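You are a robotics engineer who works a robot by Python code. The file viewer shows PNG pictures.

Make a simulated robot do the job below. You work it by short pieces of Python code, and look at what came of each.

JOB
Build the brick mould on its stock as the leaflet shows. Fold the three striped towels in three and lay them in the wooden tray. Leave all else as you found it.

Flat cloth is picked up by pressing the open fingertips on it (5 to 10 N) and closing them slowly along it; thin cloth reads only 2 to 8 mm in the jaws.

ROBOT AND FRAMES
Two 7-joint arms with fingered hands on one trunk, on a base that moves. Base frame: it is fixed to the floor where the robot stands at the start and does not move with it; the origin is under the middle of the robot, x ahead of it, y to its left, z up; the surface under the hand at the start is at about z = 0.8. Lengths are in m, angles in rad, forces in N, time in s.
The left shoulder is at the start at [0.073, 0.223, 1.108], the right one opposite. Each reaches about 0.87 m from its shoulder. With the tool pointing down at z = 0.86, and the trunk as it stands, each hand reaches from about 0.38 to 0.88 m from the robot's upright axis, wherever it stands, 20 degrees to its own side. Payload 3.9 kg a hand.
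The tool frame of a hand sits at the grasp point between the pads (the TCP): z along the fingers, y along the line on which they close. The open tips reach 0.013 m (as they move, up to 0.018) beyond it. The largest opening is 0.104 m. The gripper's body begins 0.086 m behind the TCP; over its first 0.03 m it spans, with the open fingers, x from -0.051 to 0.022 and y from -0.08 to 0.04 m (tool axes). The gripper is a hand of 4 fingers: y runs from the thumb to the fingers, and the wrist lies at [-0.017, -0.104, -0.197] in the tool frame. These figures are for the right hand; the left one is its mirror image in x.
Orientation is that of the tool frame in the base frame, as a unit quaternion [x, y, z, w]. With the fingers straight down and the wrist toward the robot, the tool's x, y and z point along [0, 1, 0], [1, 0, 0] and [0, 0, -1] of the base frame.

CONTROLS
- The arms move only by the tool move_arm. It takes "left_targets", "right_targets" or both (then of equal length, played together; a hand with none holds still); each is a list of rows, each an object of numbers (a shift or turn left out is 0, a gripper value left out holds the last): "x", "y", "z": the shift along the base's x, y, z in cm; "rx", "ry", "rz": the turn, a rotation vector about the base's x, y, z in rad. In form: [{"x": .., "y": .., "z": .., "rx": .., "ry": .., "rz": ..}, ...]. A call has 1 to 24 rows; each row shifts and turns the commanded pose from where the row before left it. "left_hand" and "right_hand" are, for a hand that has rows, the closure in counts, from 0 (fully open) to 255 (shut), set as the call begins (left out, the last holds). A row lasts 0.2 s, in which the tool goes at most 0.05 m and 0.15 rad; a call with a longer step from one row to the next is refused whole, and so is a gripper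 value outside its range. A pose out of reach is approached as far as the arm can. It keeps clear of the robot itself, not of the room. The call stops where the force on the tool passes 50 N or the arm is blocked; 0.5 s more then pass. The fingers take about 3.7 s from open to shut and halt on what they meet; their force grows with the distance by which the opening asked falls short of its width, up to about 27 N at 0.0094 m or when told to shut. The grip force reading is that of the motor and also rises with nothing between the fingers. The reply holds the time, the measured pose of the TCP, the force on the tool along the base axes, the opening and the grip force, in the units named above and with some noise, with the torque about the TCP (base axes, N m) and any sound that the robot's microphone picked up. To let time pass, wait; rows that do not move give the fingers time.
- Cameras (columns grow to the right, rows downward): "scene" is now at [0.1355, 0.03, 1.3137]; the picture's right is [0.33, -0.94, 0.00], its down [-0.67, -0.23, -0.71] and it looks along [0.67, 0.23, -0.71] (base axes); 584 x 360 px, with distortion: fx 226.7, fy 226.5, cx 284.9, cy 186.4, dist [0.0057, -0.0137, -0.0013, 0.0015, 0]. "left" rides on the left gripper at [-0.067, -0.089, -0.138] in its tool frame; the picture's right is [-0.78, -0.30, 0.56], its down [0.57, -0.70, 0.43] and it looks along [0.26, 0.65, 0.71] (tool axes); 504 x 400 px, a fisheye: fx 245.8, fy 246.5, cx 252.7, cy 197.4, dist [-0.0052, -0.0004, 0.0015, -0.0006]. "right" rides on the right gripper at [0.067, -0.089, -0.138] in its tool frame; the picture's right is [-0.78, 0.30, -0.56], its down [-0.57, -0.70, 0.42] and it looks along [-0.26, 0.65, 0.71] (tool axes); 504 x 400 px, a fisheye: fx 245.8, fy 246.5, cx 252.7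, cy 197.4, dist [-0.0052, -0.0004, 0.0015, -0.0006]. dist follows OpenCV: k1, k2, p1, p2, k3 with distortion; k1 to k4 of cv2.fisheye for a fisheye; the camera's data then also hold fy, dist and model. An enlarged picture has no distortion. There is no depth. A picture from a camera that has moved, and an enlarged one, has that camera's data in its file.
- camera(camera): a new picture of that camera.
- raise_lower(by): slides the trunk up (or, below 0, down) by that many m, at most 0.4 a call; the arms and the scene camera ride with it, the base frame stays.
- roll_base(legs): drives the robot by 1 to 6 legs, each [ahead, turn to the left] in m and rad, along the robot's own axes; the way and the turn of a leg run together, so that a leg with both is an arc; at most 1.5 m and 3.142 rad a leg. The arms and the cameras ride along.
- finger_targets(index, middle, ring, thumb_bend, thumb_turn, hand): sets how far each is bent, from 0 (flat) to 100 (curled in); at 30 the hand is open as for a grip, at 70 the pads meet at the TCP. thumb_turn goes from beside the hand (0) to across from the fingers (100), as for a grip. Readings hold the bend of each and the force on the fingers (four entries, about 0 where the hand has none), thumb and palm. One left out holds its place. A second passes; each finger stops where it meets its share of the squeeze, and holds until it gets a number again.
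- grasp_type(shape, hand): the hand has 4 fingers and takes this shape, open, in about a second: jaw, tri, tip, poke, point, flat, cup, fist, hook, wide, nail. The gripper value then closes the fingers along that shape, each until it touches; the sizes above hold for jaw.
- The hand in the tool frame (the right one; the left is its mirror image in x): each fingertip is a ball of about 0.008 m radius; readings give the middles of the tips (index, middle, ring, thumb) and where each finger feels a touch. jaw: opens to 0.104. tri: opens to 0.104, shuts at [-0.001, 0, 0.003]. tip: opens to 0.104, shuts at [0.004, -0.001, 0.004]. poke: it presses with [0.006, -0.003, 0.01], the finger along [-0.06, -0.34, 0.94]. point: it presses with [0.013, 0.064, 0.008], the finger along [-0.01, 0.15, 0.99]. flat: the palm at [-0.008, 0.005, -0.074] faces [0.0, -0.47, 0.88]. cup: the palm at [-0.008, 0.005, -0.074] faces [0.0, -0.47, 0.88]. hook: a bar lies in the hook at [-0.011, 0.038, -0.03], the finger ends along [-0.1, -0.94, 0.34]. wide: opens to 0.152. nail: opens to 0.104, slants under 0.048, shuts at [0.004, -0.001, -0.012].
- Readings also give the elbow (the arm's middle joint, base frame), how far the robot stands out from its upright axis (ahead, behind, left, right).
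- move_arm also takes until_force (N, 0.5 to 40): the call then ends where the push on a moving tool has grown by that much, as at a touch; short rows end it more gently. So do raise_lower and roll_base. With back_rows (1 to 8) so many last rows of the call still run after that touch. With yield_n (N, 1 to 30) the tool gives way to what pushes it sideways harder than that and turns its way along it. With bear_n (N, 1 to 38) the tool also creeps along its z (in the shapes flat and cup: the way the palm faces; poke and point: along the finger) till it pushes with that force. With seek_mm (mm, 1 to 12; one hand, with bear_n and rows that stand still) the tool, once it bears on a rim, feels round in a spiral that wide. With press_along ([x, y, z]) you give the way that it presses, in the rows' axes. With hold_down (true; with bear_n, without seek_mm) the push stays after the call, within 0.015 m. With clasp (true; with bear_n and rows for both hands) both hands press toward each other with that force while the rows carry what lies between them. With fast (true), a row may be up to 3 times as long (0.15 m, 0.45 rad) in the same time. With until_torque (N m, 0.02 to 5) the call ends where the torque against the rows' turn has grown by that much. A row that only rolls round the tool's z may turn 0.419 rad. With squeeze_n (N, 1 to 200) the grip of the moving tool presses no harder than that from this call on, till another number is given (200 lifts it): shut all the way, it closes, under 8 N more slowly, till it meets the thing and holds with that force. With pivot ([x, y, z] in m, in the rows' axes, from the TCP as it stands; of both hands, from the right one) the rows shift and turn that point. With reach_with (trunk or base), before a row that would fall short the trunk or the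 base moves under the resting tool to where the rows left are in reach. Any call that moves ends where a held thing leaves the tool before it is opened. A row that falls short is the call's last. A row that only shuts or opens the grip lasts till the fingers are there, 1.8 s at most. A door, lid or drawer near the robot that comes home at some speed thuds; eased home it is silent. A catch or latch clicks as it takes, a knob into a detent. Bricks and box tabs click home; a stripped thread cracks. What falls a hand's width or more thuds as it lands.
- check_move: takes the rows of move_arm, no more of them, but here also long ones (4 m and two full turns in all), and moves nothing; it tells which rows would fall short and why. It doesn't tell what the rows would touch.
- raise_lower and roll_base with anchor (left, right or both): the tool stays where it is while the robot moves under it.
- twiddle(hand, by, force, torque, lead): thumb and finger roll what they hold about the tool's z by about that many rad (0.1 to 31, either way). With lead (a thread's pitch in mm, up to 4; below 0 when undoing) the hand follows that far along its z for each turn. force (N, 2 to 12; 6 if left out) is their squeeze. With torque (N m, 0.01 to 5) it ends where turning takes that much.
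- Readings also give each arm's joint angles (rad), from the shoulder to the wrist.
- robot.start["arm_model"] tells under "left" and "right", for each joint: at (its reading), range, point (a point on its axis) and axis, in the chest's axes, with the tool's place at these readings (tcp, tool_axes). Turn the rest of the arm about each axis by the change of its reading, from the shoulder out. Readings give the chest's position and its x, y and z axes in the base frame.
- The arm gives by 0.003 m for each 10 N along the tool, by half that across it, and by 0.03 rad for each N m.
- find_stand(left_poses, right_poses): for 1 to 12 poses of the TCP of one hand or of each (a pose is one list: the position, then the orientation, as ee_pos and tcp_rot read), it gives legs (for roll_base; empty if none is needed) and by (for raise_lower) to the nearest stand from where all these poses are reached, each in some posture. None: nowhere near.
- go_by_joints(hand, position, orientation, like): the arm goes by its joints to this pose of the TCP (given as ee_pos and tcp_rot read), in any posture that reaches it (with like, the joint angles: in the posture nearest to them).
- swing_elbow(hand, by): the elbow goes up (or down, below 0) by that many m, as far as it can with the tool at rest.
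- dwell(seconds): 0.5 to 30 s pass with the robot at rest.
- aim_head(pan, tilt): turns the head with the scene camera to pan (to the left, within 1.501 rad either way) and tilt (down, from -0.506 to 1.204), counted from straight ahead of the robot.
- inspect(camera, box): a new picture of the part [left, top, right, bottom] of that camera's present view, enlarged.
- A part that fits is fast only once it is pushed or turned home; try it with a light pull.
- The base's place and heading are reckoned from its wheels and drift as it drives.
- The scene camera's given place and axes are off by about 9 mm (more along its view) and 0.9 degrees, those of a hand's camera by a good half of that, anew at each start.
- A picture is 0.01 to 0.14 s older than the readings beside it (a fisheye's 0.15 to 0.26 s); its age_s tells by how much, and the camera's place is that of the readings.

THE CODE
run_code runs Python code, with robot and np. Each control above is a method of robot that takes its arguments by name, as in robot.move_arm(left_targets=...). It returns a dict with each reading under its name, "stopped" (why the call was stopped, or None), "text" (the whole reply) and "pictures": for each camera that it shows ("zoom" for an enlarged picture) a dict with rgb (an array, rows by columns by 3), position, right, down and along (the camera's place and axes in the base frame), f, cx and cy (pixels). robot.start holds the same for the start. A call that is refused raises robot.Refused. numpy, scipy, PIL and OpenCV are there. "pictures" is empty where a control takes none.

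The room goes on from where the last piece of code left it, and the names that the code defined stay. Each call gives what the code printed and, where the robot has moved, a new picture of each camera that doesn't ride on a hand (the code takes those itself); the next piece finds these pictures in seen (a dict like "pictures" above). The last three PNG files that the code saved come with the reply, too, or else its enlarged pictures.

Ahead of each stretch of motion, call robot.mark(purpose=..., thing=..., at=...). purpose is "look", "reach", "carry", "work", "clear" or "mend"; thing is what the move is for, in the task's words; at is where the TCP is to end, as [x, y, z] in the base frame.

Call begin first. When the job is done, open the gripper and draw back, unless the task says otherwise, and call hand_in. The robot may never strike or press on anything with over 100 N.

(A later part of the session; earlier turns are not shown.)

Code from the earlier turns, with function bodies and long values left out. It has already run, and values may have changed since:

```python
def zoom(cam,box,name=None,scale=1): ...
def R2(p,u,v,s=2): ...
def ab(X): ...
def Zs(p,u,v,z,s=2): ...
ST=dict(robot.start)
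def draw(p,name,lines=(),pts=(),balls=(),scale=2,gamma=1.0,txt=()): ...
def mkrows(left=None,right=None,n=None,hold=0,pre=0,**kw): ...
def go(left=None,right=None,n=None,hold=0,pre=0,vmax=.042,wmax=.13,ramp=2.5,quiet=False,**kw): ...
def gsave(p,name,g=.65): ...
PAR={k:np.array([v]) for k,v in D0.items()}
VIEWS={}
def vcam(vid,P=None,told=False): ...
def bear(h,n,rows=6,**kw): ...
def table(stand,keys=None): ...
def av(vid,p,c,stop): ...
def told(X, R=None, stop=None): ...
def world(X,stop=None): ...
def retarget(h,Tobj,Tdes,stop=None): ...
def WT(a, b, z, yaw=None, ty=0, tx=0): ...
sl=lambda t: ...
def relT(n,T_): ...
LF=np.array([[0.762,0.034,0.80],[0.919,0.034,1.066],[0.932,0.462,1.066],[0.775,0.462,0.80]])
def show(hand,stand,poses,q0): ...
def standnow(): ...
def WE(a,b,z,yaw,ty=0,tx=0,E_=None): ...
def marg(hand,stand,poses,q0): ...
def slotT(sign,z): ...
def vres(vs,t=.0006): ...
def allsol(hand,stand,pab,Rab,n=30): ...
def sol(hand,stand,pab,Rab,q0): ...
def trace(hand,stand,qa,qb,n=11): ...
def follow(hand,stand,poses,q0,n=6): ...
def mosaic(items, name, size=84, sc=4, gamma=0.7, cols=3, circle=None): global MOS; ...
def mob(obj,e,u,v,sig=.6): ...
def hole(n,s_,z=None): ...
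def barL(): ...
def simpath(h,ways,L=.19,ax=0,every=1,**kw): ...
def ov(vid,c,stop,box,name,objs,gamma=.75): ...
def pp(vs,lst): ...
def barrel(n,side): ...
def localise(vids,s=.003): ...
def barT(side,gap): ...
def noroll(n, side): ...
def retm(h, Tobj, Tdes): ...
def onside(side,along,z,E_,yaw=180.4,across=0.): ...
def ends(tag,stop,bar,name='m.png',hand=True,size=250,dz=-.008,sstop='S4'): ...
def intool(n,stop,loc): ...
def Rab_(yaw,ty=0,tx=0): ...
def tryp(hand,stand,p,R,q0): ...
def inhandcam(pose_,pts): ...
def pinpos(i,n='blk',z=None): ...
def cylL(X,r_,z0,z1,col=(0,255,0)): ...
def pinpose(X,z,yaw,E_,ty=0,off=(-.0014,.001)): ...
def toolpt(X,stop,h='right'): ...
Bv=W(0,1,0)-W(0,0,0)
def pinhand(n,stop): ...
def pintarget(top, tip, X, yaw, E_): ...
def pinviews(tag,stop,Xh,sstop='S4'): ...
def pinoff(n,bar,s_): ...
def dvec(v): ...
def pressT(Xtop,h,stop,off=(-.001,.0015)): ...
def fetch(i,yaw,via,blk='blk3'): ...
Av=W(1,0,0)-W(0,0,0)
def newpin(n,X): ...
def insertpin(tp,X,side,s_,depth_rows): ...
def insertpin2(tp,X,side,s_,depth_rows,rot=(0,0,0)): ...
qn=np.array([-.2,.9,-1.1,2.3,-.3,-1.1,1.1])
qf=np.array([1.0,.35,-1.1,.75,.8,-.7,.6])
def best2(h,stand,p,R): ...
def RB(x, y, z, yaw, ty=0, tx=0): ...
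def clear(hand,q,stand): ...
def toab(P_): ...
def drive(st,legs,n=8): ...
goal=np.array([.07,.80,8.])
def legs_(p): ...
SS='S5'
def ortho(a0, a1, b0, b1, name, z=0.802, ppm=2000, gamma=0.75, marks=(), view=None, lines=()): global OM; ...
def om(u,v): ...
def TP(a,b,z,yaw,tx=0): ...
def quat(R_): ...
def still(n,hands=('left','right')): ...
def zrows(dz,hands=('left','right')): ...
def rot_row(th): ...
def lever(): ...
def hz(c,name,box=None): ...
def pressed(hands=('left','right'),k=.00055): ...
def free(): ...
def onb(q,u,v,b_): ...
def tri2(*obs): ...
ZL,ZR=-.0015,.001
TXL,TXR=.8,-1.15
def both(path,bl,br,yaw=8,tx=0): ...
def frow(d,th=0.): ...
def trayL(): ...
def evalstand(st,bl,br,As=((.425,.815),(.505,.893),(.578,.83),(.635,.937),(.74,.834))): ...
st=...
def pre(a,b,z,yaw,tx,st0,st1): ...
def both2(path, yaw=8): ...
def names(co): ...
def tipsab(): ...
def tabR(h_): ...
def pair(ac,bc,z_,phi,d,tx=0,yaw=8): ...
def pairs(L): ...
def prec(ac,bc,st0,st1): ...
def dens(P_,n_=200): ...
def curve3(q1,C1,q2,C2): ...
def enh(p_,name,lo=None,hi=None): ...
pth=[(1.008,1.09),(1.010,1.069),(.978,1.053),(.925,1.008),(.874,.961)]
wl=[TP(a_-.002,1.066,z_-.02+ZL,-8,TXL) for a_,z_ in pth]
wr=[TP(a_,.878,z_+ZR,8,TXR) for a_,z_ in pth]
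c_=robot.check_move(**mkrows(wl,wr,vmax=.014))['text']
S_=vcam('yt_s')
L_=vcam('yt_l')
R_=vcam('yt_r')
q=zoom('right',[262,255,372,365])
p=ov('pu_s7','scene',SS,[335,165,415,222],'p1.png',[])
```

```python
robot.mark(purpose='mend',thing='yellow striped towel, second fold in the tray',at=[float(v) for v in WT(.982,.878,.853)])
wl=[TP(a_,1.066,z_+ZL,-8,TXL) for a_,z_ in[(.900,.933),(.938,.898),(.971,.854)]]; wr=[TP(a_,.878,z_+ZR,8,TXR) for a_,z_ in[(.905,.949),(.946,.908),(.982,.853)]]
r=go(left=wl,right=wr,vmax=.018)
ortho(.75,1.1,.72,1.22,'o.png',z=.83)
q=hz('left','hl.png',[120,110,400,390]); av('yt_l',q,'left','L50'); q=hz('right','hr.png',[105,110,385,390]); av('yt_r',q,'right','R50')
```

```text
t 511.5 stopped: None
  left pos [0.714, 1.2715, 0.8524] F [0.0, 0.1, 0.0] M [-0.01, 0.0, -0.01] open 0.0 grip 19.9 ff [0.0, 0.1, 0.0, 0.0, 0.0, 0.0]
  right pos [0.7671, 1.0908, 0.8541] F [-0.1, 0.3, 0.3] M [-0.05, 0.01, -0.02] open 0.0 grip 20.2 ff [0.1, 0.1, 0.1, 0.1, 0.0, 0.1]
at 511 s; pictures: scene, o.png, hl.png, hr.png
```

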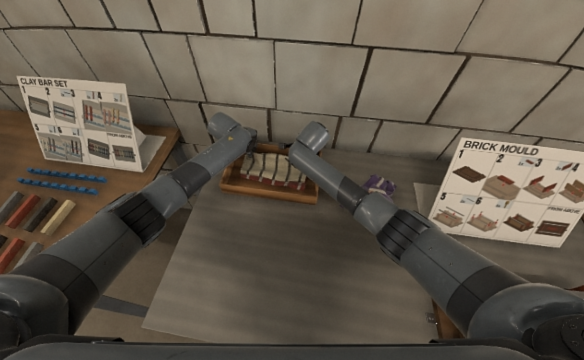

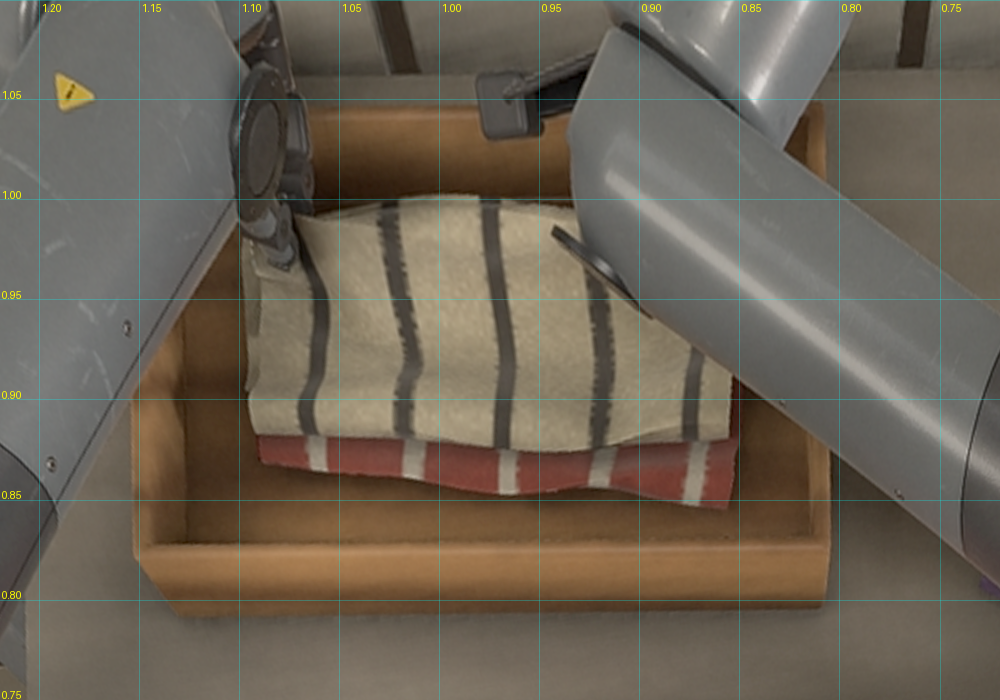

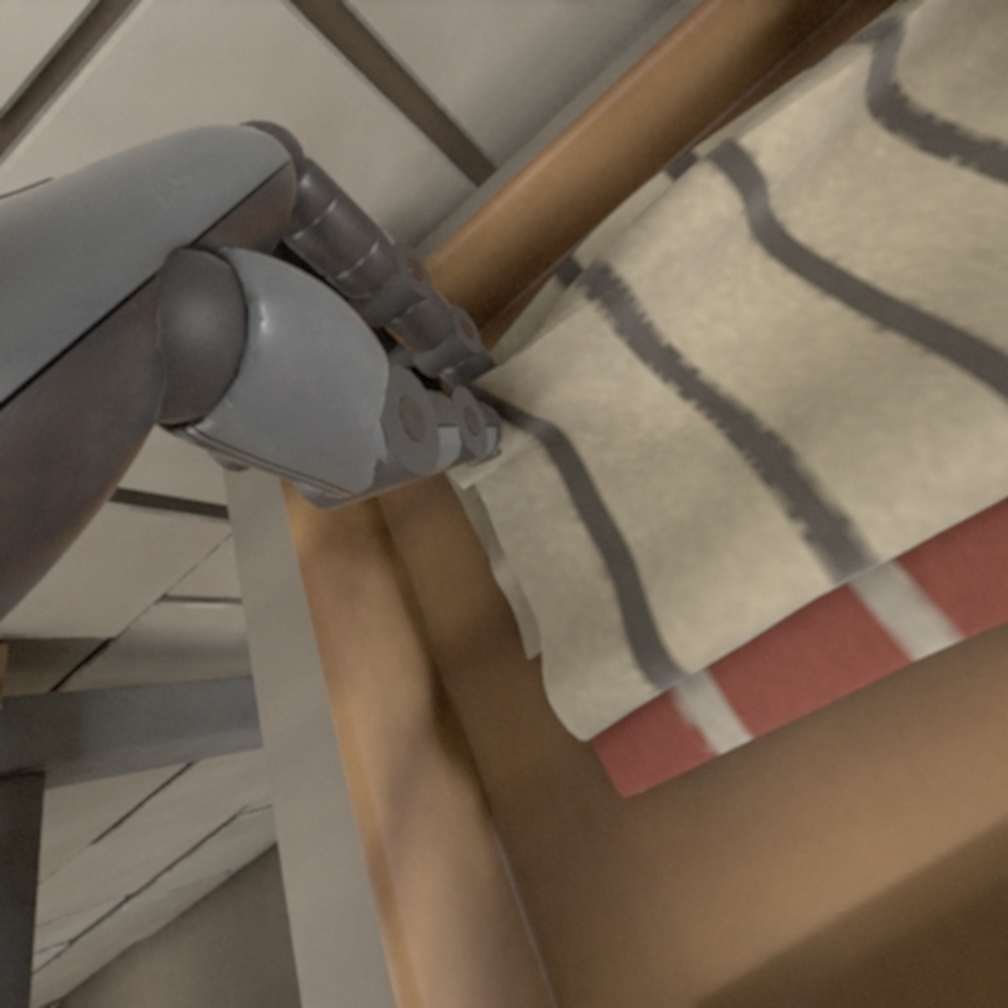

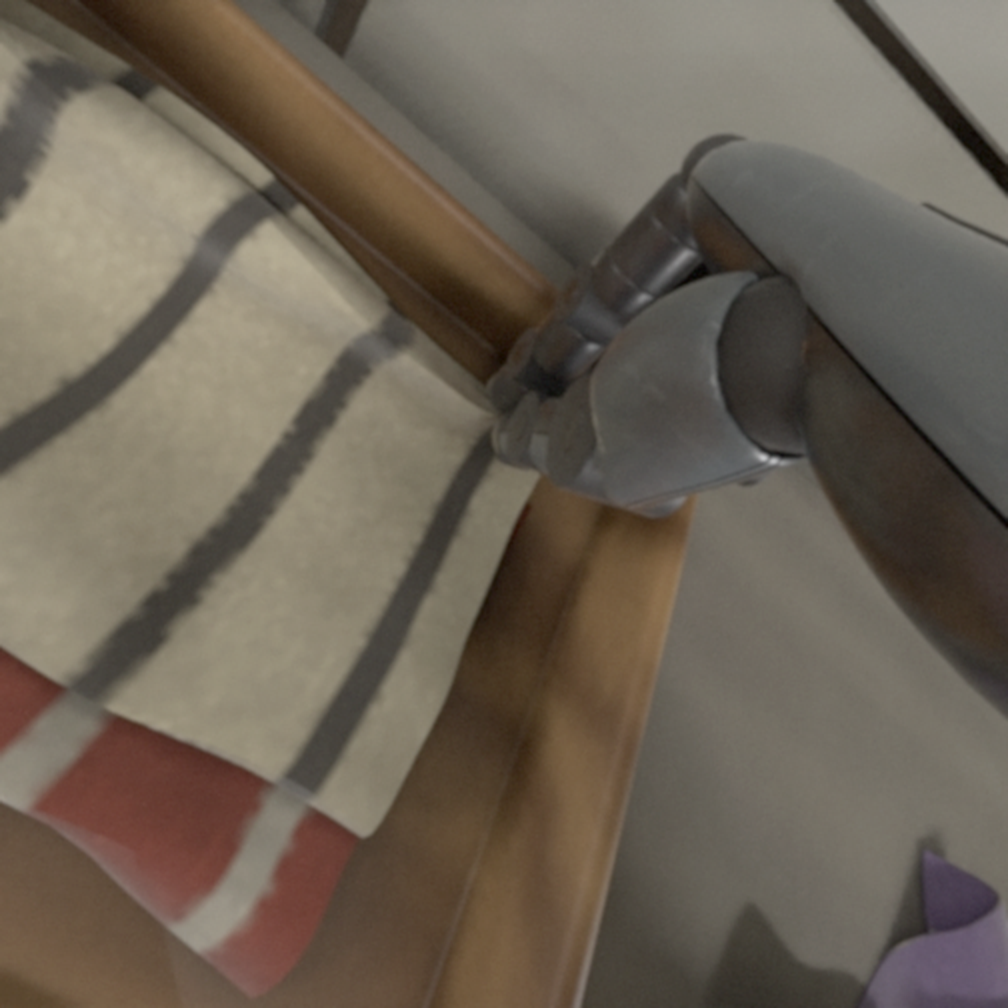

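```python
q=zoom('left',[232,228,322,318]); av('yt_l5',q,'left','L50'); gsave(q,'hl.png',.75)
p=zoom('scene',[228,148,272,184]); av('yt_s6',p,'scene',SS); gsave(p,'p1.png',.7)
```

```text
at 511 s; pictures: hl.png, p1.png
```

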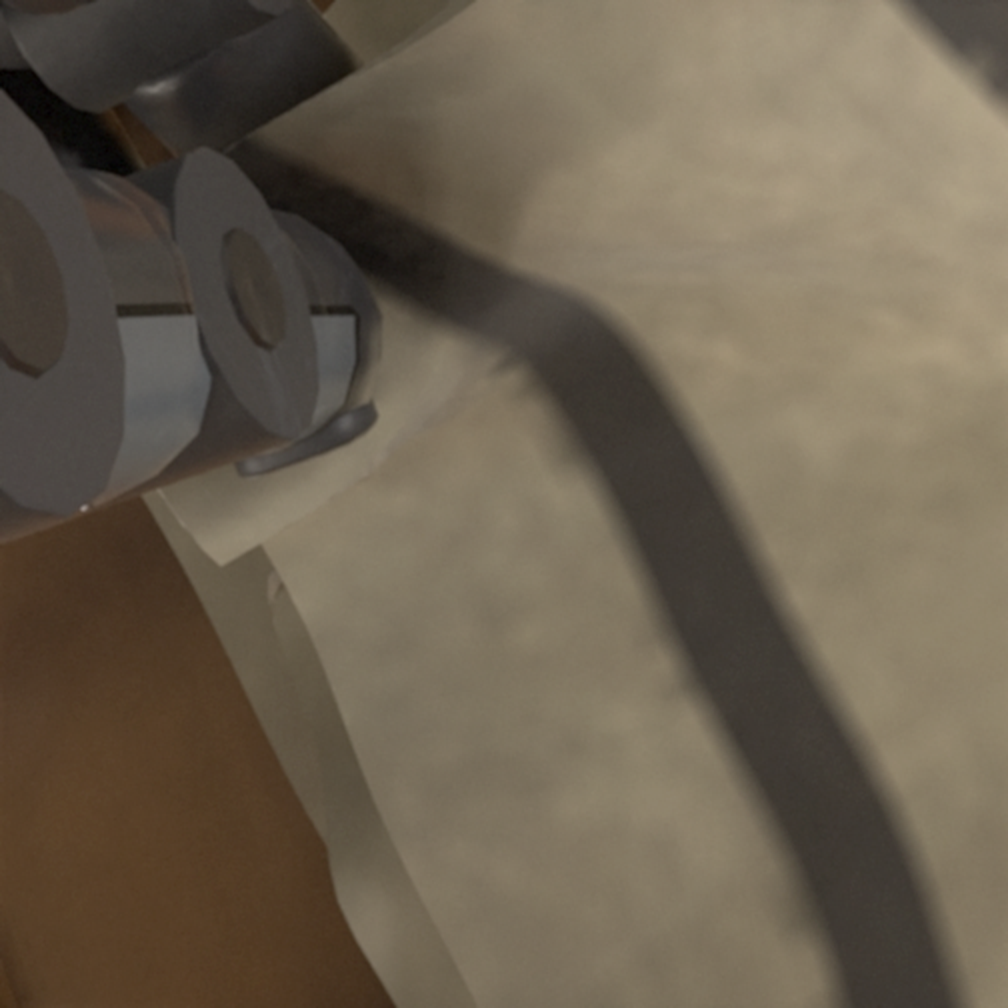

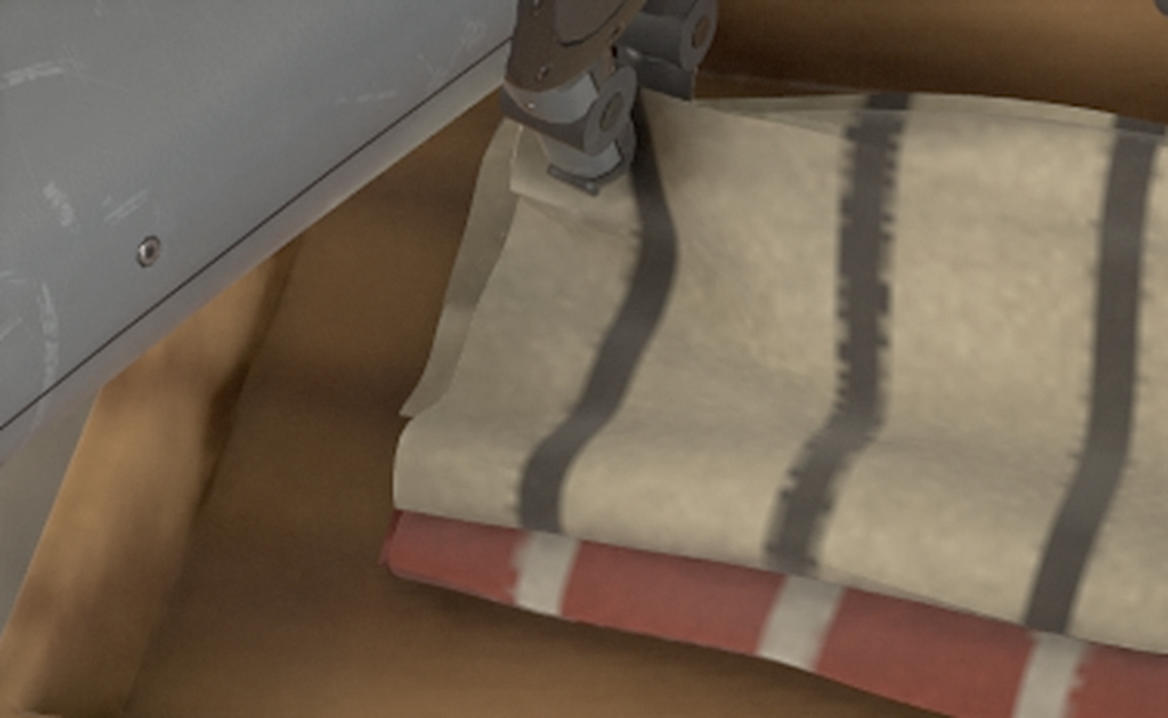

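```python
robot.mark(purpose='clear',thing='yellow striped towel in the tray',at=[float(v) for v in WT(.96,.878,.90)])
r=go(left=[TP(.972,1.066,.853+ZL,-8,TXL)],right=[TP(.978,.878,.853+ZR,8,TXR)],n=6,left_hand=170,right_hand=170,quiet=True)
r=go(left=[TP(.968,1.066,.875+ZL,-8,TXL),TP(.95,1.06,.905+ZL,-8,TXL)],right=[TP(.974,.878,.875+ZR,8,TXR),TP(.955,.872,.905+ZR,8,TXR)],vmax=.025)
ortho(.75,1.1,.72,1.22,'o.png',z=.83)
q=hz('left','hl.png',[120,110,400,390]); av('yt_l',q,'left','L50'); q=hz('right','hr.png',[105,110,385,390]); av('yt_r',q,'right','R50')
```

```text
t 515.3 stopped: None
  left pos [0.6944, 1.2614, 0.904] F [0.3, 0.2, -0.2] M [-0.02, 0.03, -0.02] open 0.0366 grip 0.0 ff [0.1, 0.0, 0.0, 0.0, 0.0, 0.0]
  right pos [0.7425, 1.0783, 0.9056] F [0.1, 0.1, 0.0] M [-0.01, 0.02, -0.01] open 0.0359 grip 0.1 ff [0.1, 0.0, 0.1, 0.2, 0.1, 0.0]
at 515 s; pictures: scene, o.png, hl.png, hr.png
```

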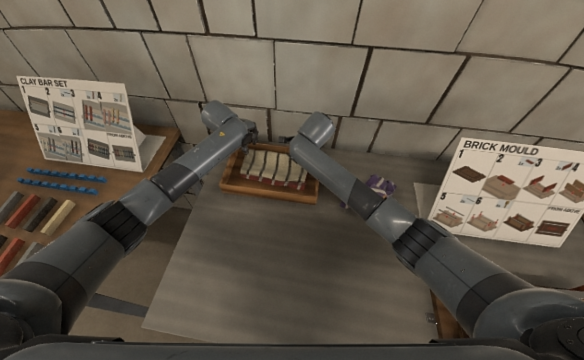

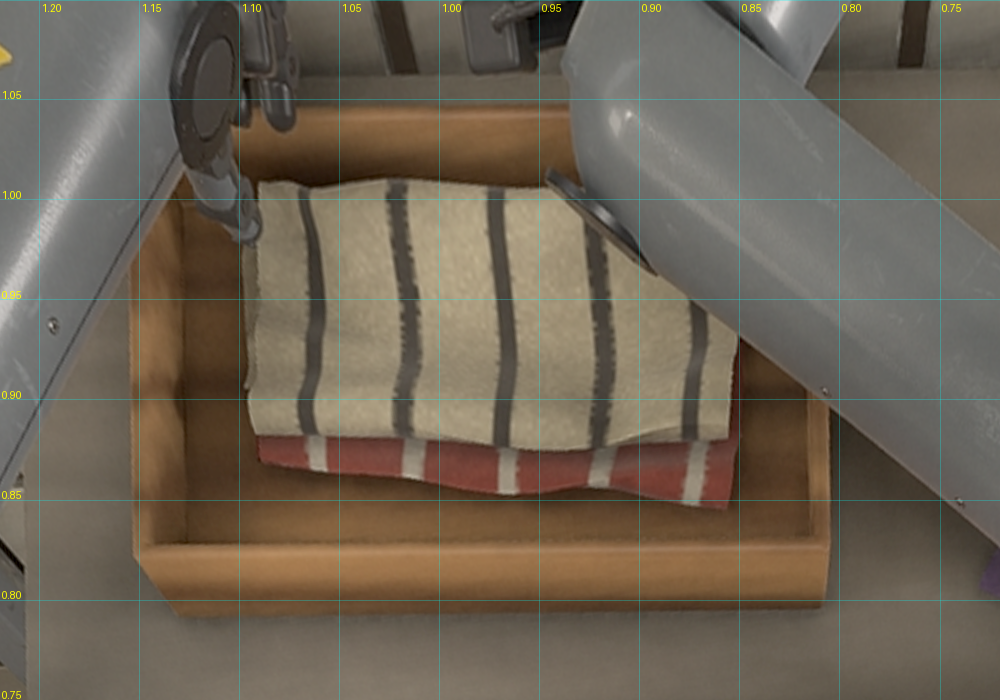

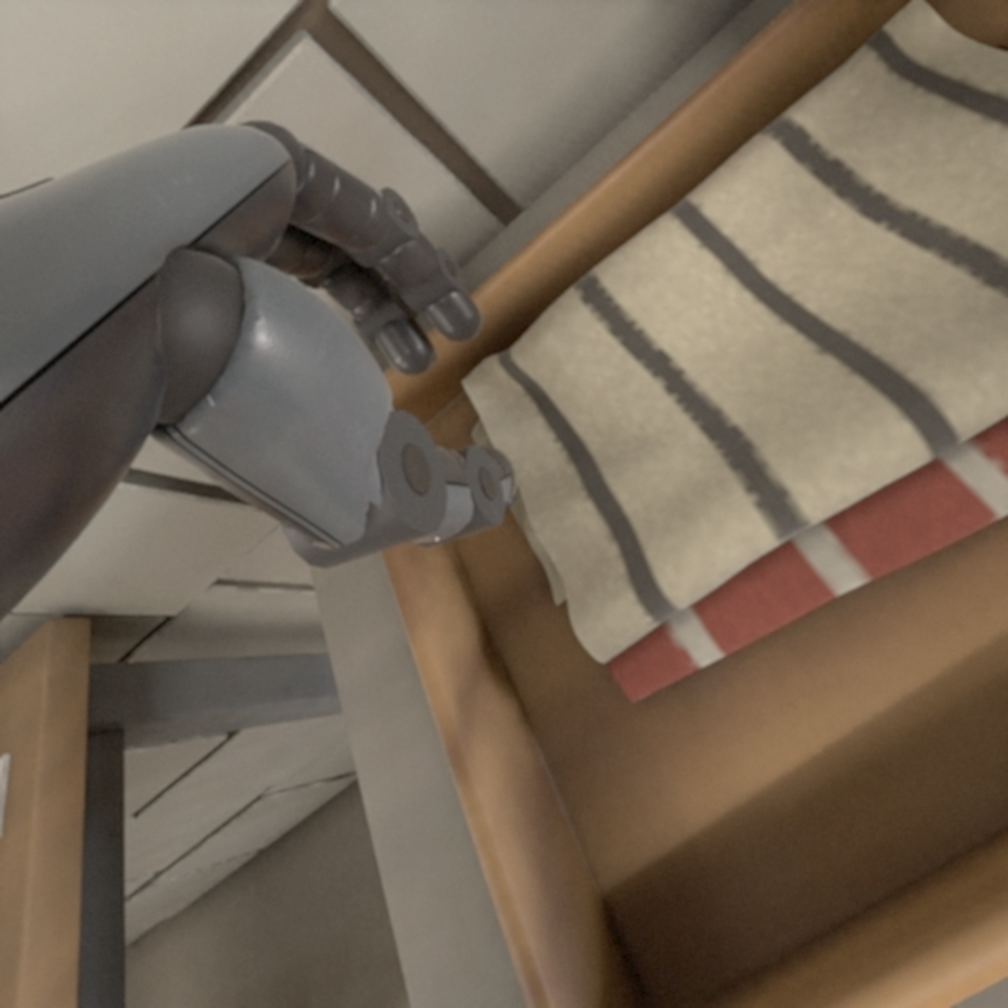

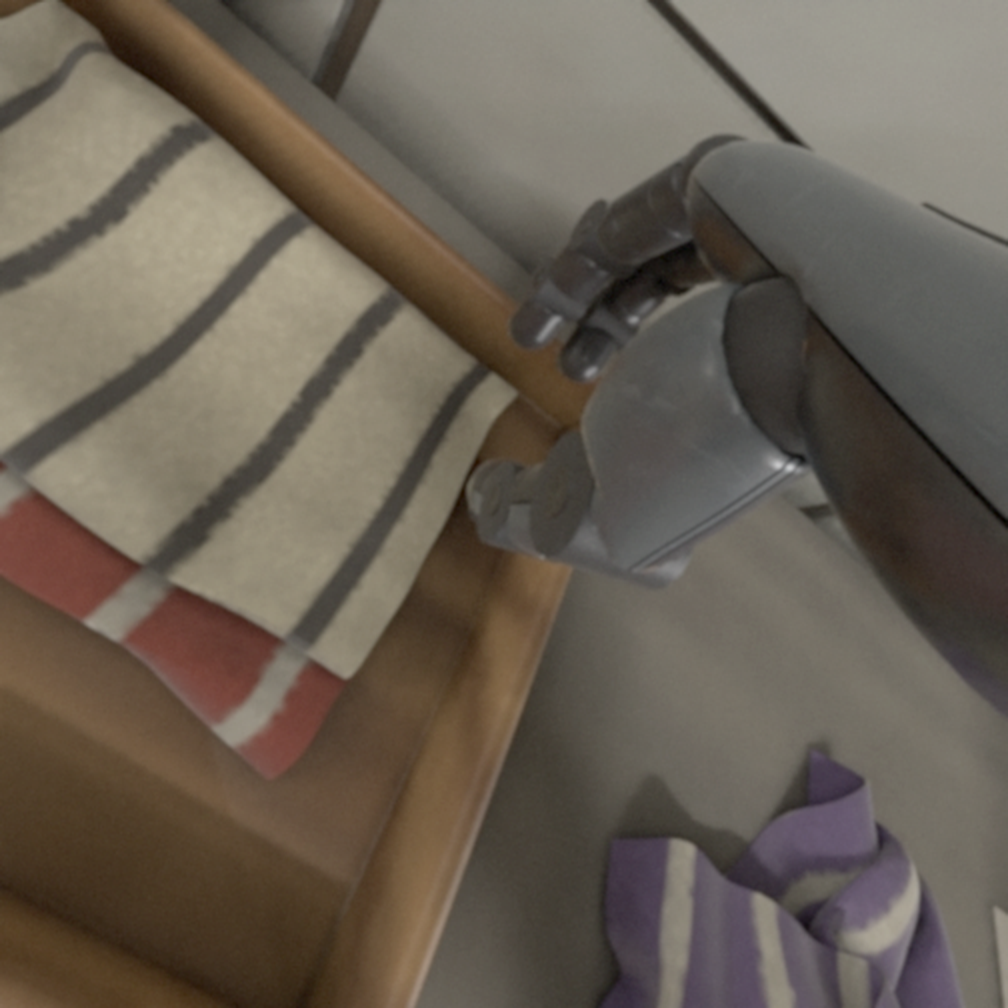

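```python
V={k:vcam(k) for k in('pu_s5','pu_s7','pu_r5','pu_r6','pu_r7','y3l','y3r','y2l','y2r','yh_l')}
pts={'A corner':[('pu_s5',222,300),('pu_r7',145,565),('pu_r6',135,757),('pu_r5',190,292)],
'A hem s1':[('pu_s5',288,230),('pu_r7',268,553),('pu_r6',268,757),('pu_r5',256,288)],
'A hem s2':[('pu_s5',450,258),('pu_r7',420,672),('pu_r6',447,866),('pu_r5',320,343)],
'side kink':[('pu_s5',290,392),('pu_r7',157,775),('pu_r5',210,400)],
'near-left':[('pu_s5',200,507),('pu_r7',2,968),('pu_r5',172,513)],
'near s1':[('pu_s5',288,539),('pu_r5',248,605)],
'near s2':[('pu_s5',474,541),('pu_r5',362,666)],
'B corner':[('pu_s5',880,605),('pu_r5',484,733)],
'B stripe':[('pu_s5',876,535),('pu_r5',491,692)],
'flap kink':[('pu_s5',868,440),('pu_r5',560,677)],
'flap apex':[('pu_s5',640,245),('pu_r7',640,803)],
'flap s4 left':[('pu_s5',575,303),('pu_r7',573,905)],
'flap s5 left':[('pu_s5',506,462),('pu_r5',380,582)],
'C':[('pu_s5',595,137),('pu_r7',538,483),('pu_r6',620,552)],
'C kink':[('pu_s5',673,115),('pu_r7',641,535),('pu_r6',722,618)]}
for k,o_ in pts.items(): print(k,tri2(*[(V[n_],u,v) for n_,u,v in o_]))
print('D',ab(Zs(V['pu_s5'],926,277,.803)))
q=zoom('right',[250,290,400,400]); av('pu_r8',q,'right','R50'); gsave(q,'p2.png',.6)
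draw(V['pu_s5'],'p1.png',gamma=.6)
```

```text
A corner (array([0.8936, 0.7186, 0.8022]), np.float64(0.0019))
A hem s1 (array([0.9027, 0.7059, 0.825 ]), np.float64(0.0025))
A hem s2 (array([0.9025, 0.66  , 0.8249]), np.float64(0.0025))
side kink (array([0.8632, 0.6987, 0.8006]), np.float64(0.0028))
near-left (array([0.8215, 0.7222, 0.8027]), np.float64(0.0019))
near s1 (array([0.809 , 0.7001, 0.8153]), np.float64(0.0002))
near s2 (array([0.8115, 0.6541, 0.8239]), np.float64(0.0003))
B corner (array([0.8185, 0.5455, 0.8111]), np.float64(0.0012))
B stripe (array([0.8316, 0.5495, 0.8198]), np.float64(0.0036))
flap kink (array([0.8418, 0.5612, 0.8473]), np.float64(0.0039))
flap apex (array([0.9026, 0.6135, 0.8432]), np.float64(0.0002))
flap s4 left (array([0.8768, 0.633 , 0.8462]), np.float64(0.0006))
flap s5 left (array([0.8335, 0.6472, 0.83  ]), np.float64(0.0004))
C (array([0.9727, 0.6103, 0.8022]), np.float64(0.0012))
C kink (array([0.9684, 0.5943, 0.8215]), np.float64(0.0013))
D [0.9383 0.5177 0.803 ]
at 515 s; pictures: p2.png, p1.png
```

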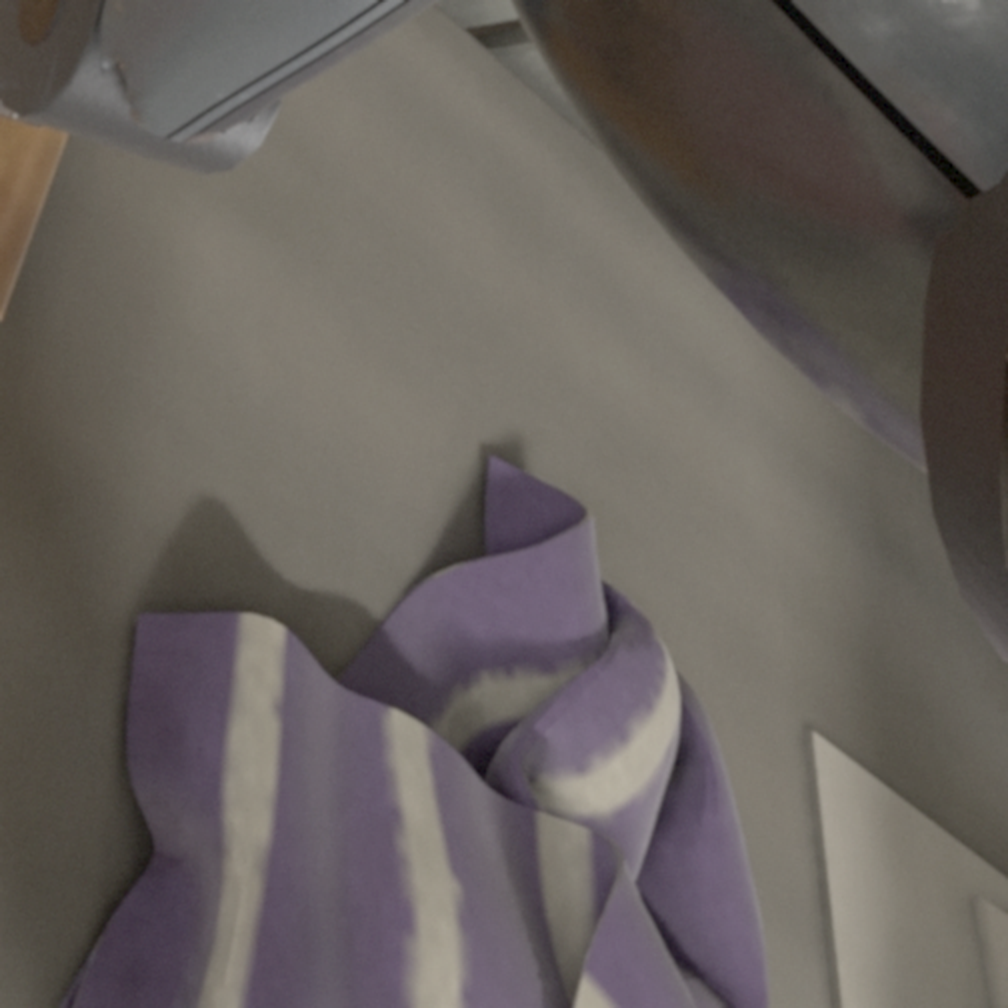

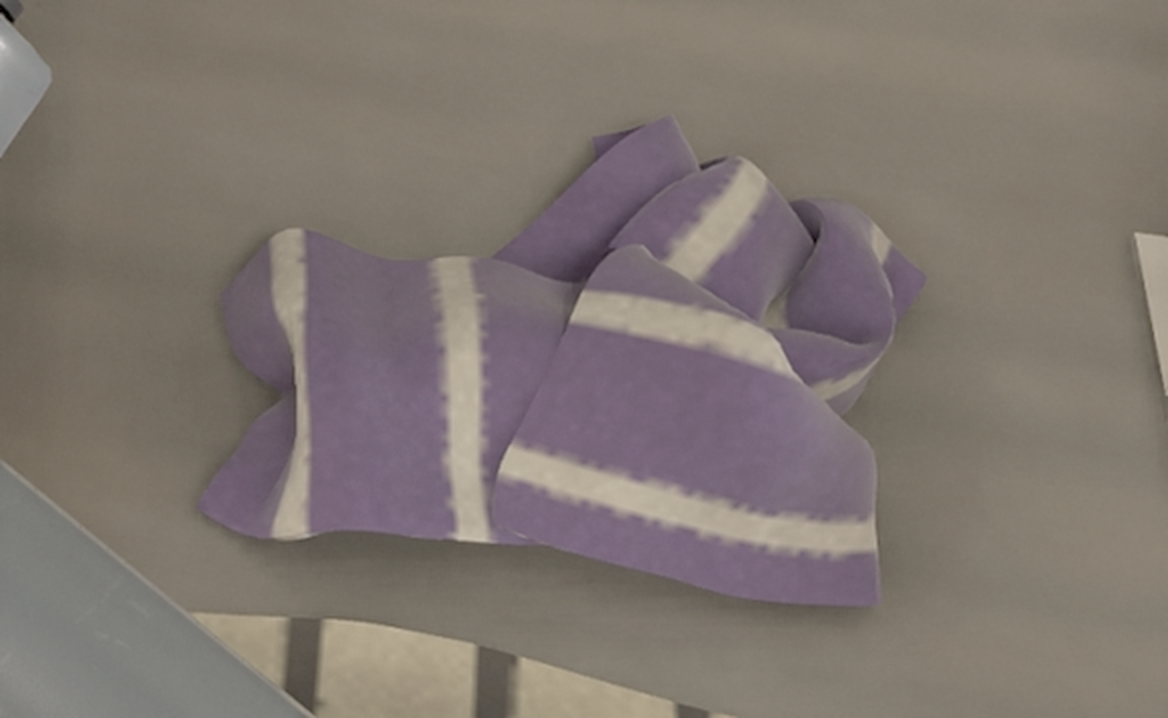

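```python
def bestq(h,stand,p_,R_):
    o_=[tryp(h,stand,p_,R_,q_) for q_ in(qn,qf,.5*(qn+qf),np.array(ST[h+'_joint angles']))]; o_=[t for t in o_ if t[1]<.003]
    if not o_: return None
    t=max(o_,key=lambda t:t[2]); return round(t[2],2),np.round(t[3],3).tolist(),t[0].round(2).tolist()
sn=standnow()
for hd in(9.3,0,-8,-15):
    s_=(sn[0],sn[1],hd,sn[3]); print('heading',hd)
    print('  C',bestq('left',s_,(.955,.61,.815),Rab_(-42)))
    print('  Cpull',bestq('left',s_,(.95,.72,.88),Rab_(-25)))
    print('  D',bestq('right',s_,(.93,.53,.815),Rab_(-30)))
    print('  park',bestq('right',s_,(.74,.56,.90),Rab_(-10)))
    print('  hang',bestq('left',s_,(.88,.80,1.22),Rab_(-15)),bestq('right',s_,(.86,.60,1.22),Rab_(0)))
print(LF)
```

```text
heading 9.3
  C None
  Cpull (0.13, [0.223, 0.079, 0.093], [1.35, -0.27, -1.77, 0.39, 1.37, -0.53, 0.6])
  D (0.98, [0.036, 0.11, 0.027], [0.35, 0.87, -0.76, 1.43, 0.25, -1.03, 1.45])
  park (0.24, [0.077, 0.298, 0.112], [-0.43, 0.86, -0.25, 2.27, 0.1, -1.13, 1.01])
  hang (0.74, [0.359, 0.151, 0.432], [1.68, 0.59, -1.26, 1.65, 1.2, -1.26, 1.07]) (0.29, [0.202, 0.178, 0.425], [0.65, 1.68, -0.38, 2.22, 1.3, -1.31, 1.01])
heading 0
  C None
  Cpull (0.53, [0.221, 0.078, 0.092], [1.07, 0.13, -1.27, 0.91, 0.65, -0.78, 0.8])
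  D (0.99, [0.036, 0.11, 0.027], [0.54, 0.67, -0.87, 1.26, 0.23, -1.02, 1.37])
  park (0.32, [0.077, 0.298, 0.112], [-0.16, 0.82, -0.45, 2.19, 0.11, -1.19, 0.96])
  hang (0.68, [0.359, 0.151, 0.432], [1.61, 0.83, -1.24, 1.83, 1.19, -1.31, 1.14]) (0.39, [0.202, 0.178, 0.432], [1.12, 1.42, -0.82, 2.12, 1.22, -1.35, 1.0])
heading -8
  C None
  Cpull (0.74, [0.221, 0.078, 0.092], [0.92, 0.34, -1.14, 1.14, 0.52, -0.87, 0.85])
  D (0.89, [0.036, 0.11, 0.027], [0.69, 0.49, -0.96, 1.08, 0.24, -0.98, 1.31])
  park (0.41, [0.077, 0.298, 0.112], [0.04, 0.74, -0.6, 2.1, 0.12, -1.22, 0.9])
  hang (0.54, [0.359, 0.151, 0.432], [1.52, 1.04, -1.2, 1.97, 1.18, -1.35, 1.19]) (0.51, [0.202, 0.178, 0.432], [1.31, 1.2, -0.99, 2.0, 1.19, -1.34, 0.98])
heading -15
  C (0.37, [0.139, 0.071, 0.027], [1.13, -0.0, -1.48, 0.4, 1.2, -0.45, 0.36])
  Cpull (0.92, [0.221, 0.078, 0.092], [0.81, 0.52, -1.07, 1.31, 0.48, -0.92, 0.91])
  D (0.72, [0.036, 0.11, 0.027], [0.82, 0.31, -1.07, 0.88, 0.29, -0.91, 1.28])
  park (0.49, [0.077, 0.298, 0.112], [0.19, 0.65, -0.72, 2.02, 0.14, -1.23, 0.86])
  hang (0.43, [0.359, 0.151, 0.432], [1.44, 1.24, -1.13, 2.09, 1.19, -1.37, 1.22]) (0.63, [0.202, 0.178, 0.432], [1.4, 1.01, -1.06, 1.89, 1.18, -1.32, 0.95])
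[[0.762 0.034 0.8  ]
 [0.919 0.034 1.066]
 [0.932 0.462 1.066]
 [0.775 0.462 0.8  ]]
at 515 s; pictures: none, as the robot has not moved
```

```python
print({k:v for k,v in robot.start.items() if k in('stands out','chest position','robot x, y, heading','trunk travel left (down, up)')}, ST['trunk travel left (down, up)'])
# stored hand views that look back toward the robot
for k,v in VIEWS.items():
    try:
        q=vcam(k); al=np.array(q['along']); 
        if q['rgb'].shape[1]==504 and (al@Av)<.15: print(k,ab(q['position']).round(2),np.round([al@Av,al@Bv,al[2]],2),q.get('model'))
    except Exception as e: pass
for hd in(-18,-22,-26):
    for da in(0,-.02):
        s_=(sn[0]+da,sn[1],hd,sn[3]); print('heading',hd,da,'C',bestq('left',s_,(.955,.61,.815),Rab_(-42)),'D',bestq('right',s_,(.93,.53,.815),Rab_(-30)))
```

```text
{'trunk travel left (down, up)': [-0.56, 0.38], 'robot x, y, heading': [-0.0013, -0.0023, -0.001], 'stands out': [0.58, 0.24, 0.56, 0.47], 'chest position': [0.0002, 0.0002, 1.1077]} [-0.743, 0.197]
b1 [ 0.93 -0.18  1.06] [ 0.02 -0.69 -0.72] None
b2 [ 0.93 -0.18  1.  ] [ 0.02 -0.69 -0.72] None
c1 [0.59 0.2  1.05] [-0.27 -0.65 -0.71] None
c2 [0.59 0.2  1.05] [-0.27 -0.65 -0.71] None
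d1 [0.58 0.2  1.04] [-0.24 -0.63 -0.74] None
d2 [0.58 0.2  1.04] [-0.24 -0.63 -0.74] None
a13 [0.68 0.2  1.07] [-0.65  0.25 -0.72] None
b13 [0.68 0.2  1.06] [-0.65  0.25 -0.72] None
e13 [0.68 0.2  1.07] [-0.65  0.25 -0.72] None
f13 [0.68 0.2  1.07] [-0.65  0.25 -0.72] None
a14 [0.68 0.2  1.06] [-0.65  0.23 -0.72] None
b14 [0.68 0.2  1.06] [-0.65  0.23 -0.72] None
h14 [0.68 0.2  1.06] [-0.65  0.23 -0.72] None
k15R [0.68 0.21 1.06] [-0.66  0.18 -0.73] None
k15L [0.68 0.21 1.06] [-0.66  0.18 -0.73] None
k16R [0.67 0.21 1.06] [-0.66  0.21 -0.73] None
k16L [0.67 0.21 1.06] [-0.66  0.21 -0.73] None
k18R [0.67 0.09 1.05] [-0.65  0.26 -0.72] None
k18L [0.67 0.09 1.05] [-0.65  0.26 -0.72] None
r20 [0.53 0.2  1.07] [-0.65  0.24 -0.72] fisheye
k20R [0.53 0.2  1.07] [-0.65  0.24 -0.72] None
k20L [0.53 0.2  1.07] [-0.65  0.24 -0.72] None
k20a [0.53 0.2  1.07] [-0.65  0.24 -0.72] None
k20b [0.53 0.2  1.07] [-0.65  0.24 -0.72] None
k20c [0.53 0.2  1.07] [-0.65  0.24 -0.72] None
k21R [0.53 0.2  1.07] [-0.65  0.23 -0.72] None
k21L [0.53 0.2  1.06] [-0.65  0.24 -0.72] None
k22R [0.53 0.21 1.07] [-0.65  0.22 -0.73] None
k22L [0.53 0.21 1.07] [-0.65  0.22 -0.73] None
k23R [0.53 0.09 1.05] [-0.65  0.25 -0.72] None
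k23L [0.53 0.09 1.05] [-0.65  0.25 -0.72] None
_r [0.53 0.01 1.07] [-0.64  0.34 -0.69] fisheye
p30h [ 0.61 -0.02  1.09] [-0.34  0.65 -0.68] None
r30 [ 0.61 -0.02  1.09] [-0.34  0.65 -0.68] fisheye
p30a [ 0.61 -0.02  1.09] [-0.34  0.65 -0.68] None
p30b [ 0.61 -0.02  1.09] [-0.34  0.65 -0.68] None
p31h [ 0.62 -0.02  1.06] [-0.34  0.65 -0.68] None
p32h [ 0.62 -0.03  1.06] [-0.34  0.65 -0.68] None
p33h [ 0.62 -0.02  1.07] [-0.34  0.65 -0.68] None
p36h [0.61 0.32 1.09] [-0.27  0.69 -0.67] None
p36a [0.61 0.32 1.09] [-0.27  0.69 -0.67] None
p37h [0.61 0.32 1.06] [-0.27  0.69 -0.67] None
p40h [0.47 0.33 1.09] [-0.35  0.62 -0.71] None
p40a [0.47 0.33 1.09] [-0.35  0.62 -0.71] None
p40b [0.47 0.33 1.09] [-0.35  0.62 -0.71] None
p41h [0.47 0.33 1.07] [-0.37  0.62 -0.69] None
p45h [0.53 0.02 1.09] [-0.65  0.33 -0.69] None
p45a [0.53 0.02 1.09] [-0.65  0.33 -0.69] None
p45b [0.53 0.02 1.09] [-0.65  0.33 -0.69] None
p46h [0.53 0.01 1.07] [-0.64  0.34 -0.69] None
heading -18 0 C (0.56, [0.139, 0.071, 0.027], [1.0, 0.16, -1.22, 0.66, 0.81, -0.56, 0.49]) D (0.63, [0.036, 0.11, 0.027], [0.89, 0.23, -1.13, 0.78, 0.33, -0.87, 1.28])
heading -18 -0.02 C None D (0.52, [0.036, 0.11, 0.027], [1.0, 0.14, -1.27, 0.55, 0.5, -0.76, 1.27])
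heading -22 0 C (0.7, [0.139, 0.071, 0.027], [0.9, 0.3, -1.13, 0.84, 0.68, -0.62, 0.57]) D (0.51, [0.036, 0.11, 0.027], [0.99, 0.11, -1.28, 0.6, 0.46, -0.79, 1.27])
heading -22 -0.02 C (0.62, [0.139, 0.071, 0.027], [0.98, 0.23, -1.17, 0.66, 0.84, -0.55, 0.45]) D None
heading -26 0 C (0.82, [0.139, 0.071, 0.027], [0.82, 0.42, -1.08, 0.97, 0.62, -0.65, 0.62]) D (0.32, [0.035, 0.112, 0.028], [1.2, -0.08, -1.96, 0.36, 1.13, -0.6, 1.32])
heading -26 -0.02 C (0.77, [0.139, 0.071, 0.027], [0.88, 0.37, -1.08, 0.83, 0.71, -0.61, 0.53]) D None
at 515 s; pictures: none, as the robot has not moved
```

```python
q=vcam('r20'); draw(q,'p1.png',gamma=.6); print(VIEWS['r20'].keys() if hasattr(VIEWS['r20'],'keys') else type(VIEWS['r20']))
q=vcam('_r'); draw(q,'p2.png',gamma=.6)
for k in PAR:
    if k.startswith('B_'): print(k,PAR[k])
```

```text
dict_keys(['p', 'cam', 'stop', 'tcp', 'stand'])
B_1 [ 0.0003  0.0007 -0.0038]
B_2 [-0.0064 -0.0001 -0.0088]
B_3 [-0.0031  0.0057 -0.0185]
B_4 [-0.0122 -0.0105 -0.0291]
at 515 s; pictures: p1.png, p2.png
```

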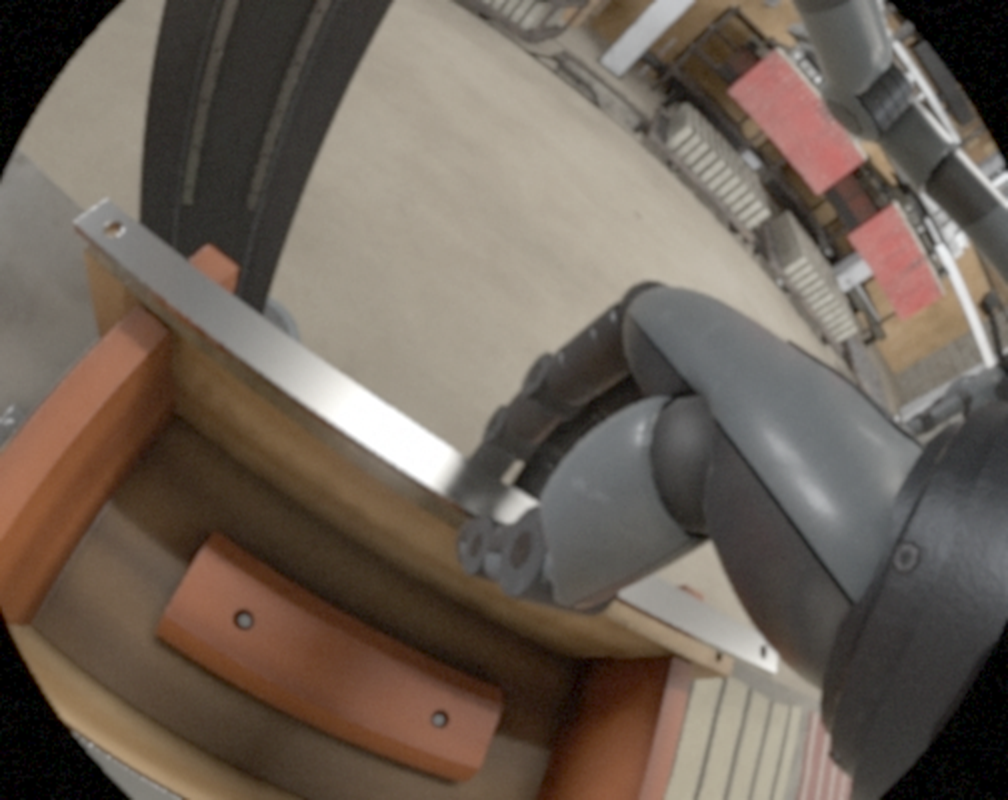

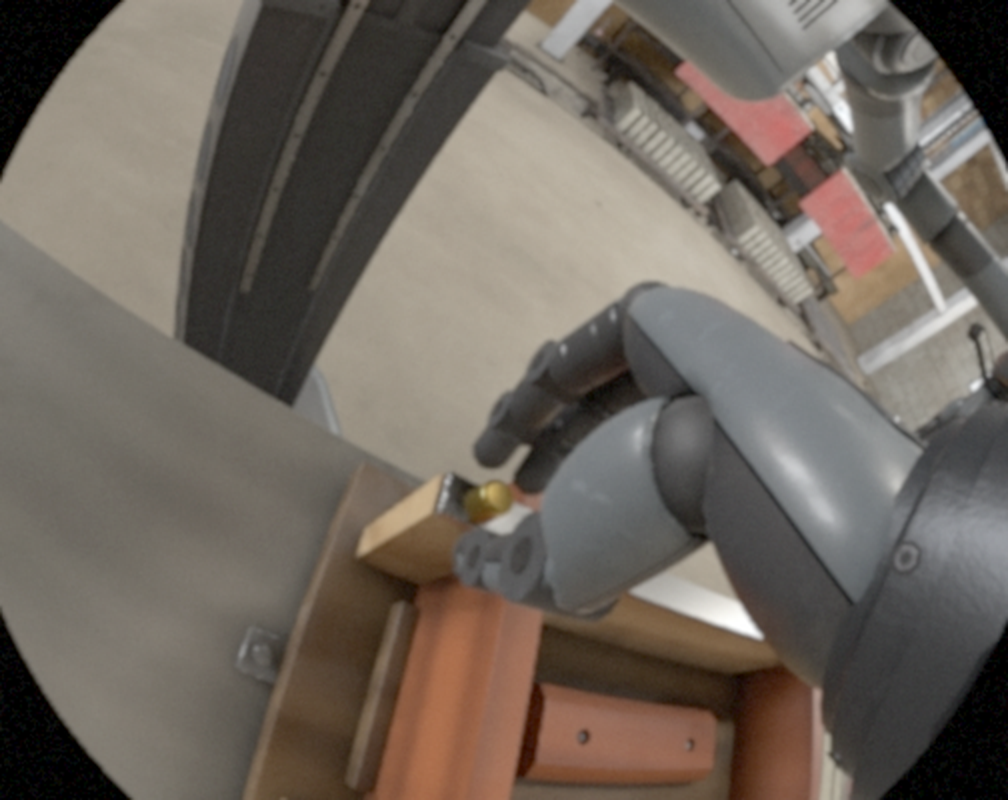

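```python
a_=vcam('r20'); b_=vcam('_r'); print(VIEWS['r20']['stand'],VIEWS['_r']['stand'])
r1=tri2((a_,188,203),(b_,245,291)); r2=tri2((a_,252,208),(b_,312,288)); print(r1,r2)
for k,v in VIEWS.items():
    if v['cam']=='scene' and v['stand']=='3':
        q=vcam(k); print(k,ab(q['position']).round(3),np.degrees(np.arctan2(np.array(q['along'])@Bv,np.array(q['along'])@Av)).round(1)); 
n_=np.cross(r2[0]-r1[0],[0,0,1]); n_/=np.linalg.norm(n_); print('normal',n_)
def onpl(q,u,v):
    o_,d_=R2(q,u,v); o_=ab(o_); d_=np.array([d_@Av,d_@Bv,d_[2]]); t_=((r1[0]-o_)@n_)/(d_@n_); return (o_+t_*d_).round(3)
print([onpl(b_,u,v) for u,v in((185,340),(190,240),(225,130),(296,403),(380,240),(500,70))])
print(goal,st)
```

```text
3 3
(array([ 0.1927, -0.1096,  0.6332]), np.float64(0.0005)) (array([ 0.1367, -0.0491,  0.6316]), np.float64(0.0005))
k1s [ 0.323 -0.002  1.413] 11.5
k3s [ 0.323 -0.002  1.413] 11.5
k4s [ 0.323 -0.002  1.413] 11.5
m0 [ 0.323 -0.002  1.412] 11.6
m1 [ 0.323 -0.002  1.412] 11.6
m2 [ 0.323 -0.002  1.412] 11.6
m3 [ 0.323 -0.002  1.412] 11.6
m4 [ 0.323 -0.002  1.412] 11.6
n5 [ 0.323 -0.002  1.412] 11.6
n6 [ 0.323 -0.002  1.412] 11.6
o2 [ 0.323 -0.002  1.412] 11.6
c13 [ 0.323 -0.002  1.413] 11.5
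d13 [ 0.323 -0.002  1.413] 11.5
c14 [ 0.322 -0.003  1.413] 11.6
d14 [ 0.322 -0.003  1.413] 11.6
g14 [ 0.322 -0.003  1.413] 11.6
k15r [ 0.323 -0.002  1.413] 11.6
k15l [ 0.323 -0.002  1.413] 11.6
k16r [ 0.322 -0.002  1.413] 11.5
k16l [ 0.322 -0.002  1.413] 11.5
k17r [ 0.322 -0.002  1.413] 11.5
k17l [ 0.322 -0.002  1.413] 11.5
k18r [ 0.323 -0.002  1.413] 11.5
k18l [ 0.323 -0.002  1.413] 11.5
k20r [ 0.323 -0.002  1.413] 11.5
k20l [ 0.323 -0.002  1.413] 11.5
k21r [ 0.323 -0.002  1.413] 11.6
k21l [ 0.323 -0.002  1.413] 11.3
k22r [ 0.322 -0.002  1.413] 11.5
k22l [ 0.322 -0.002  1.413] 11.5
k23r [ 0.323 -0.002  1.413] 11.5
k23l [ 0.323 -0.002  1.413] 11.5
s27 [ 0.323 -0.002  1.412] 11.5
c27 [ 0.323 -0.002  1.412] 11.5
c28 [ 0.323 -0.002  1.412] 11.5
c29 [ 0.323 -0.002  1.412] 11.6
p30s [ 0.323 -0.002  1.415] 11.6
p31s [ 0.322 -0.002  1.415] 11.5
p32s [ 0.323 -0.002  1.415] 11.5
p33s [ 0.321 -0.004  1.415] 11.6
c34 [ 0.323 -0.002  1.415] 11.6
c35 [ 0.323 -0.002  1.415] 11.6
p36s [ 0.323 -0.002  1.414] 11.5
p37s [ 0.322 -0.002  1.414] 11.5
c38 [ 0.323 -0.002  1.414] 11.6
c39 [ 0.323 -0.002  1.414] 11.6
p40s [ 0.322 -0.002  1.412] 11.5
p41s [ 0.322 -0.002  1.412] 11.5
c42 [ 0.322 -0.002  1.415] 11.6
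c44 [ 0.322 -0.003  1.415] 11.6
p45s [ 0.323 -0.002  1.415] 11.5
p46s [ 0.322 -0.002  1.414] 11.5
t1 [ 0.322 -0.002  1.414] 11.5
t2 [ 0.322 -0.002  1.414] 11.5
s47 [ 0.323 -0.002  1.416] 11.6
mould_done [ 0.323 -0.002  1.416] 11.6
normal [ 0.7339  0.6793 -0.    ]
[array([ 0.236, -0.156,  0.549]), array([ 0.241, -0.162,  0.718]), array([ 0.235, -0.155,  0.841]), array([ 0.094, -0.003,  0.312]), array([ 0.1  , -0.009,  0.716]), array([ 0.096, -0.005,  0.946])]
[0.07 0.8  8.  ] (0.08, 0.83, -12, 0.18)
at 515 s; pictures: none, as the robot has not moved
```

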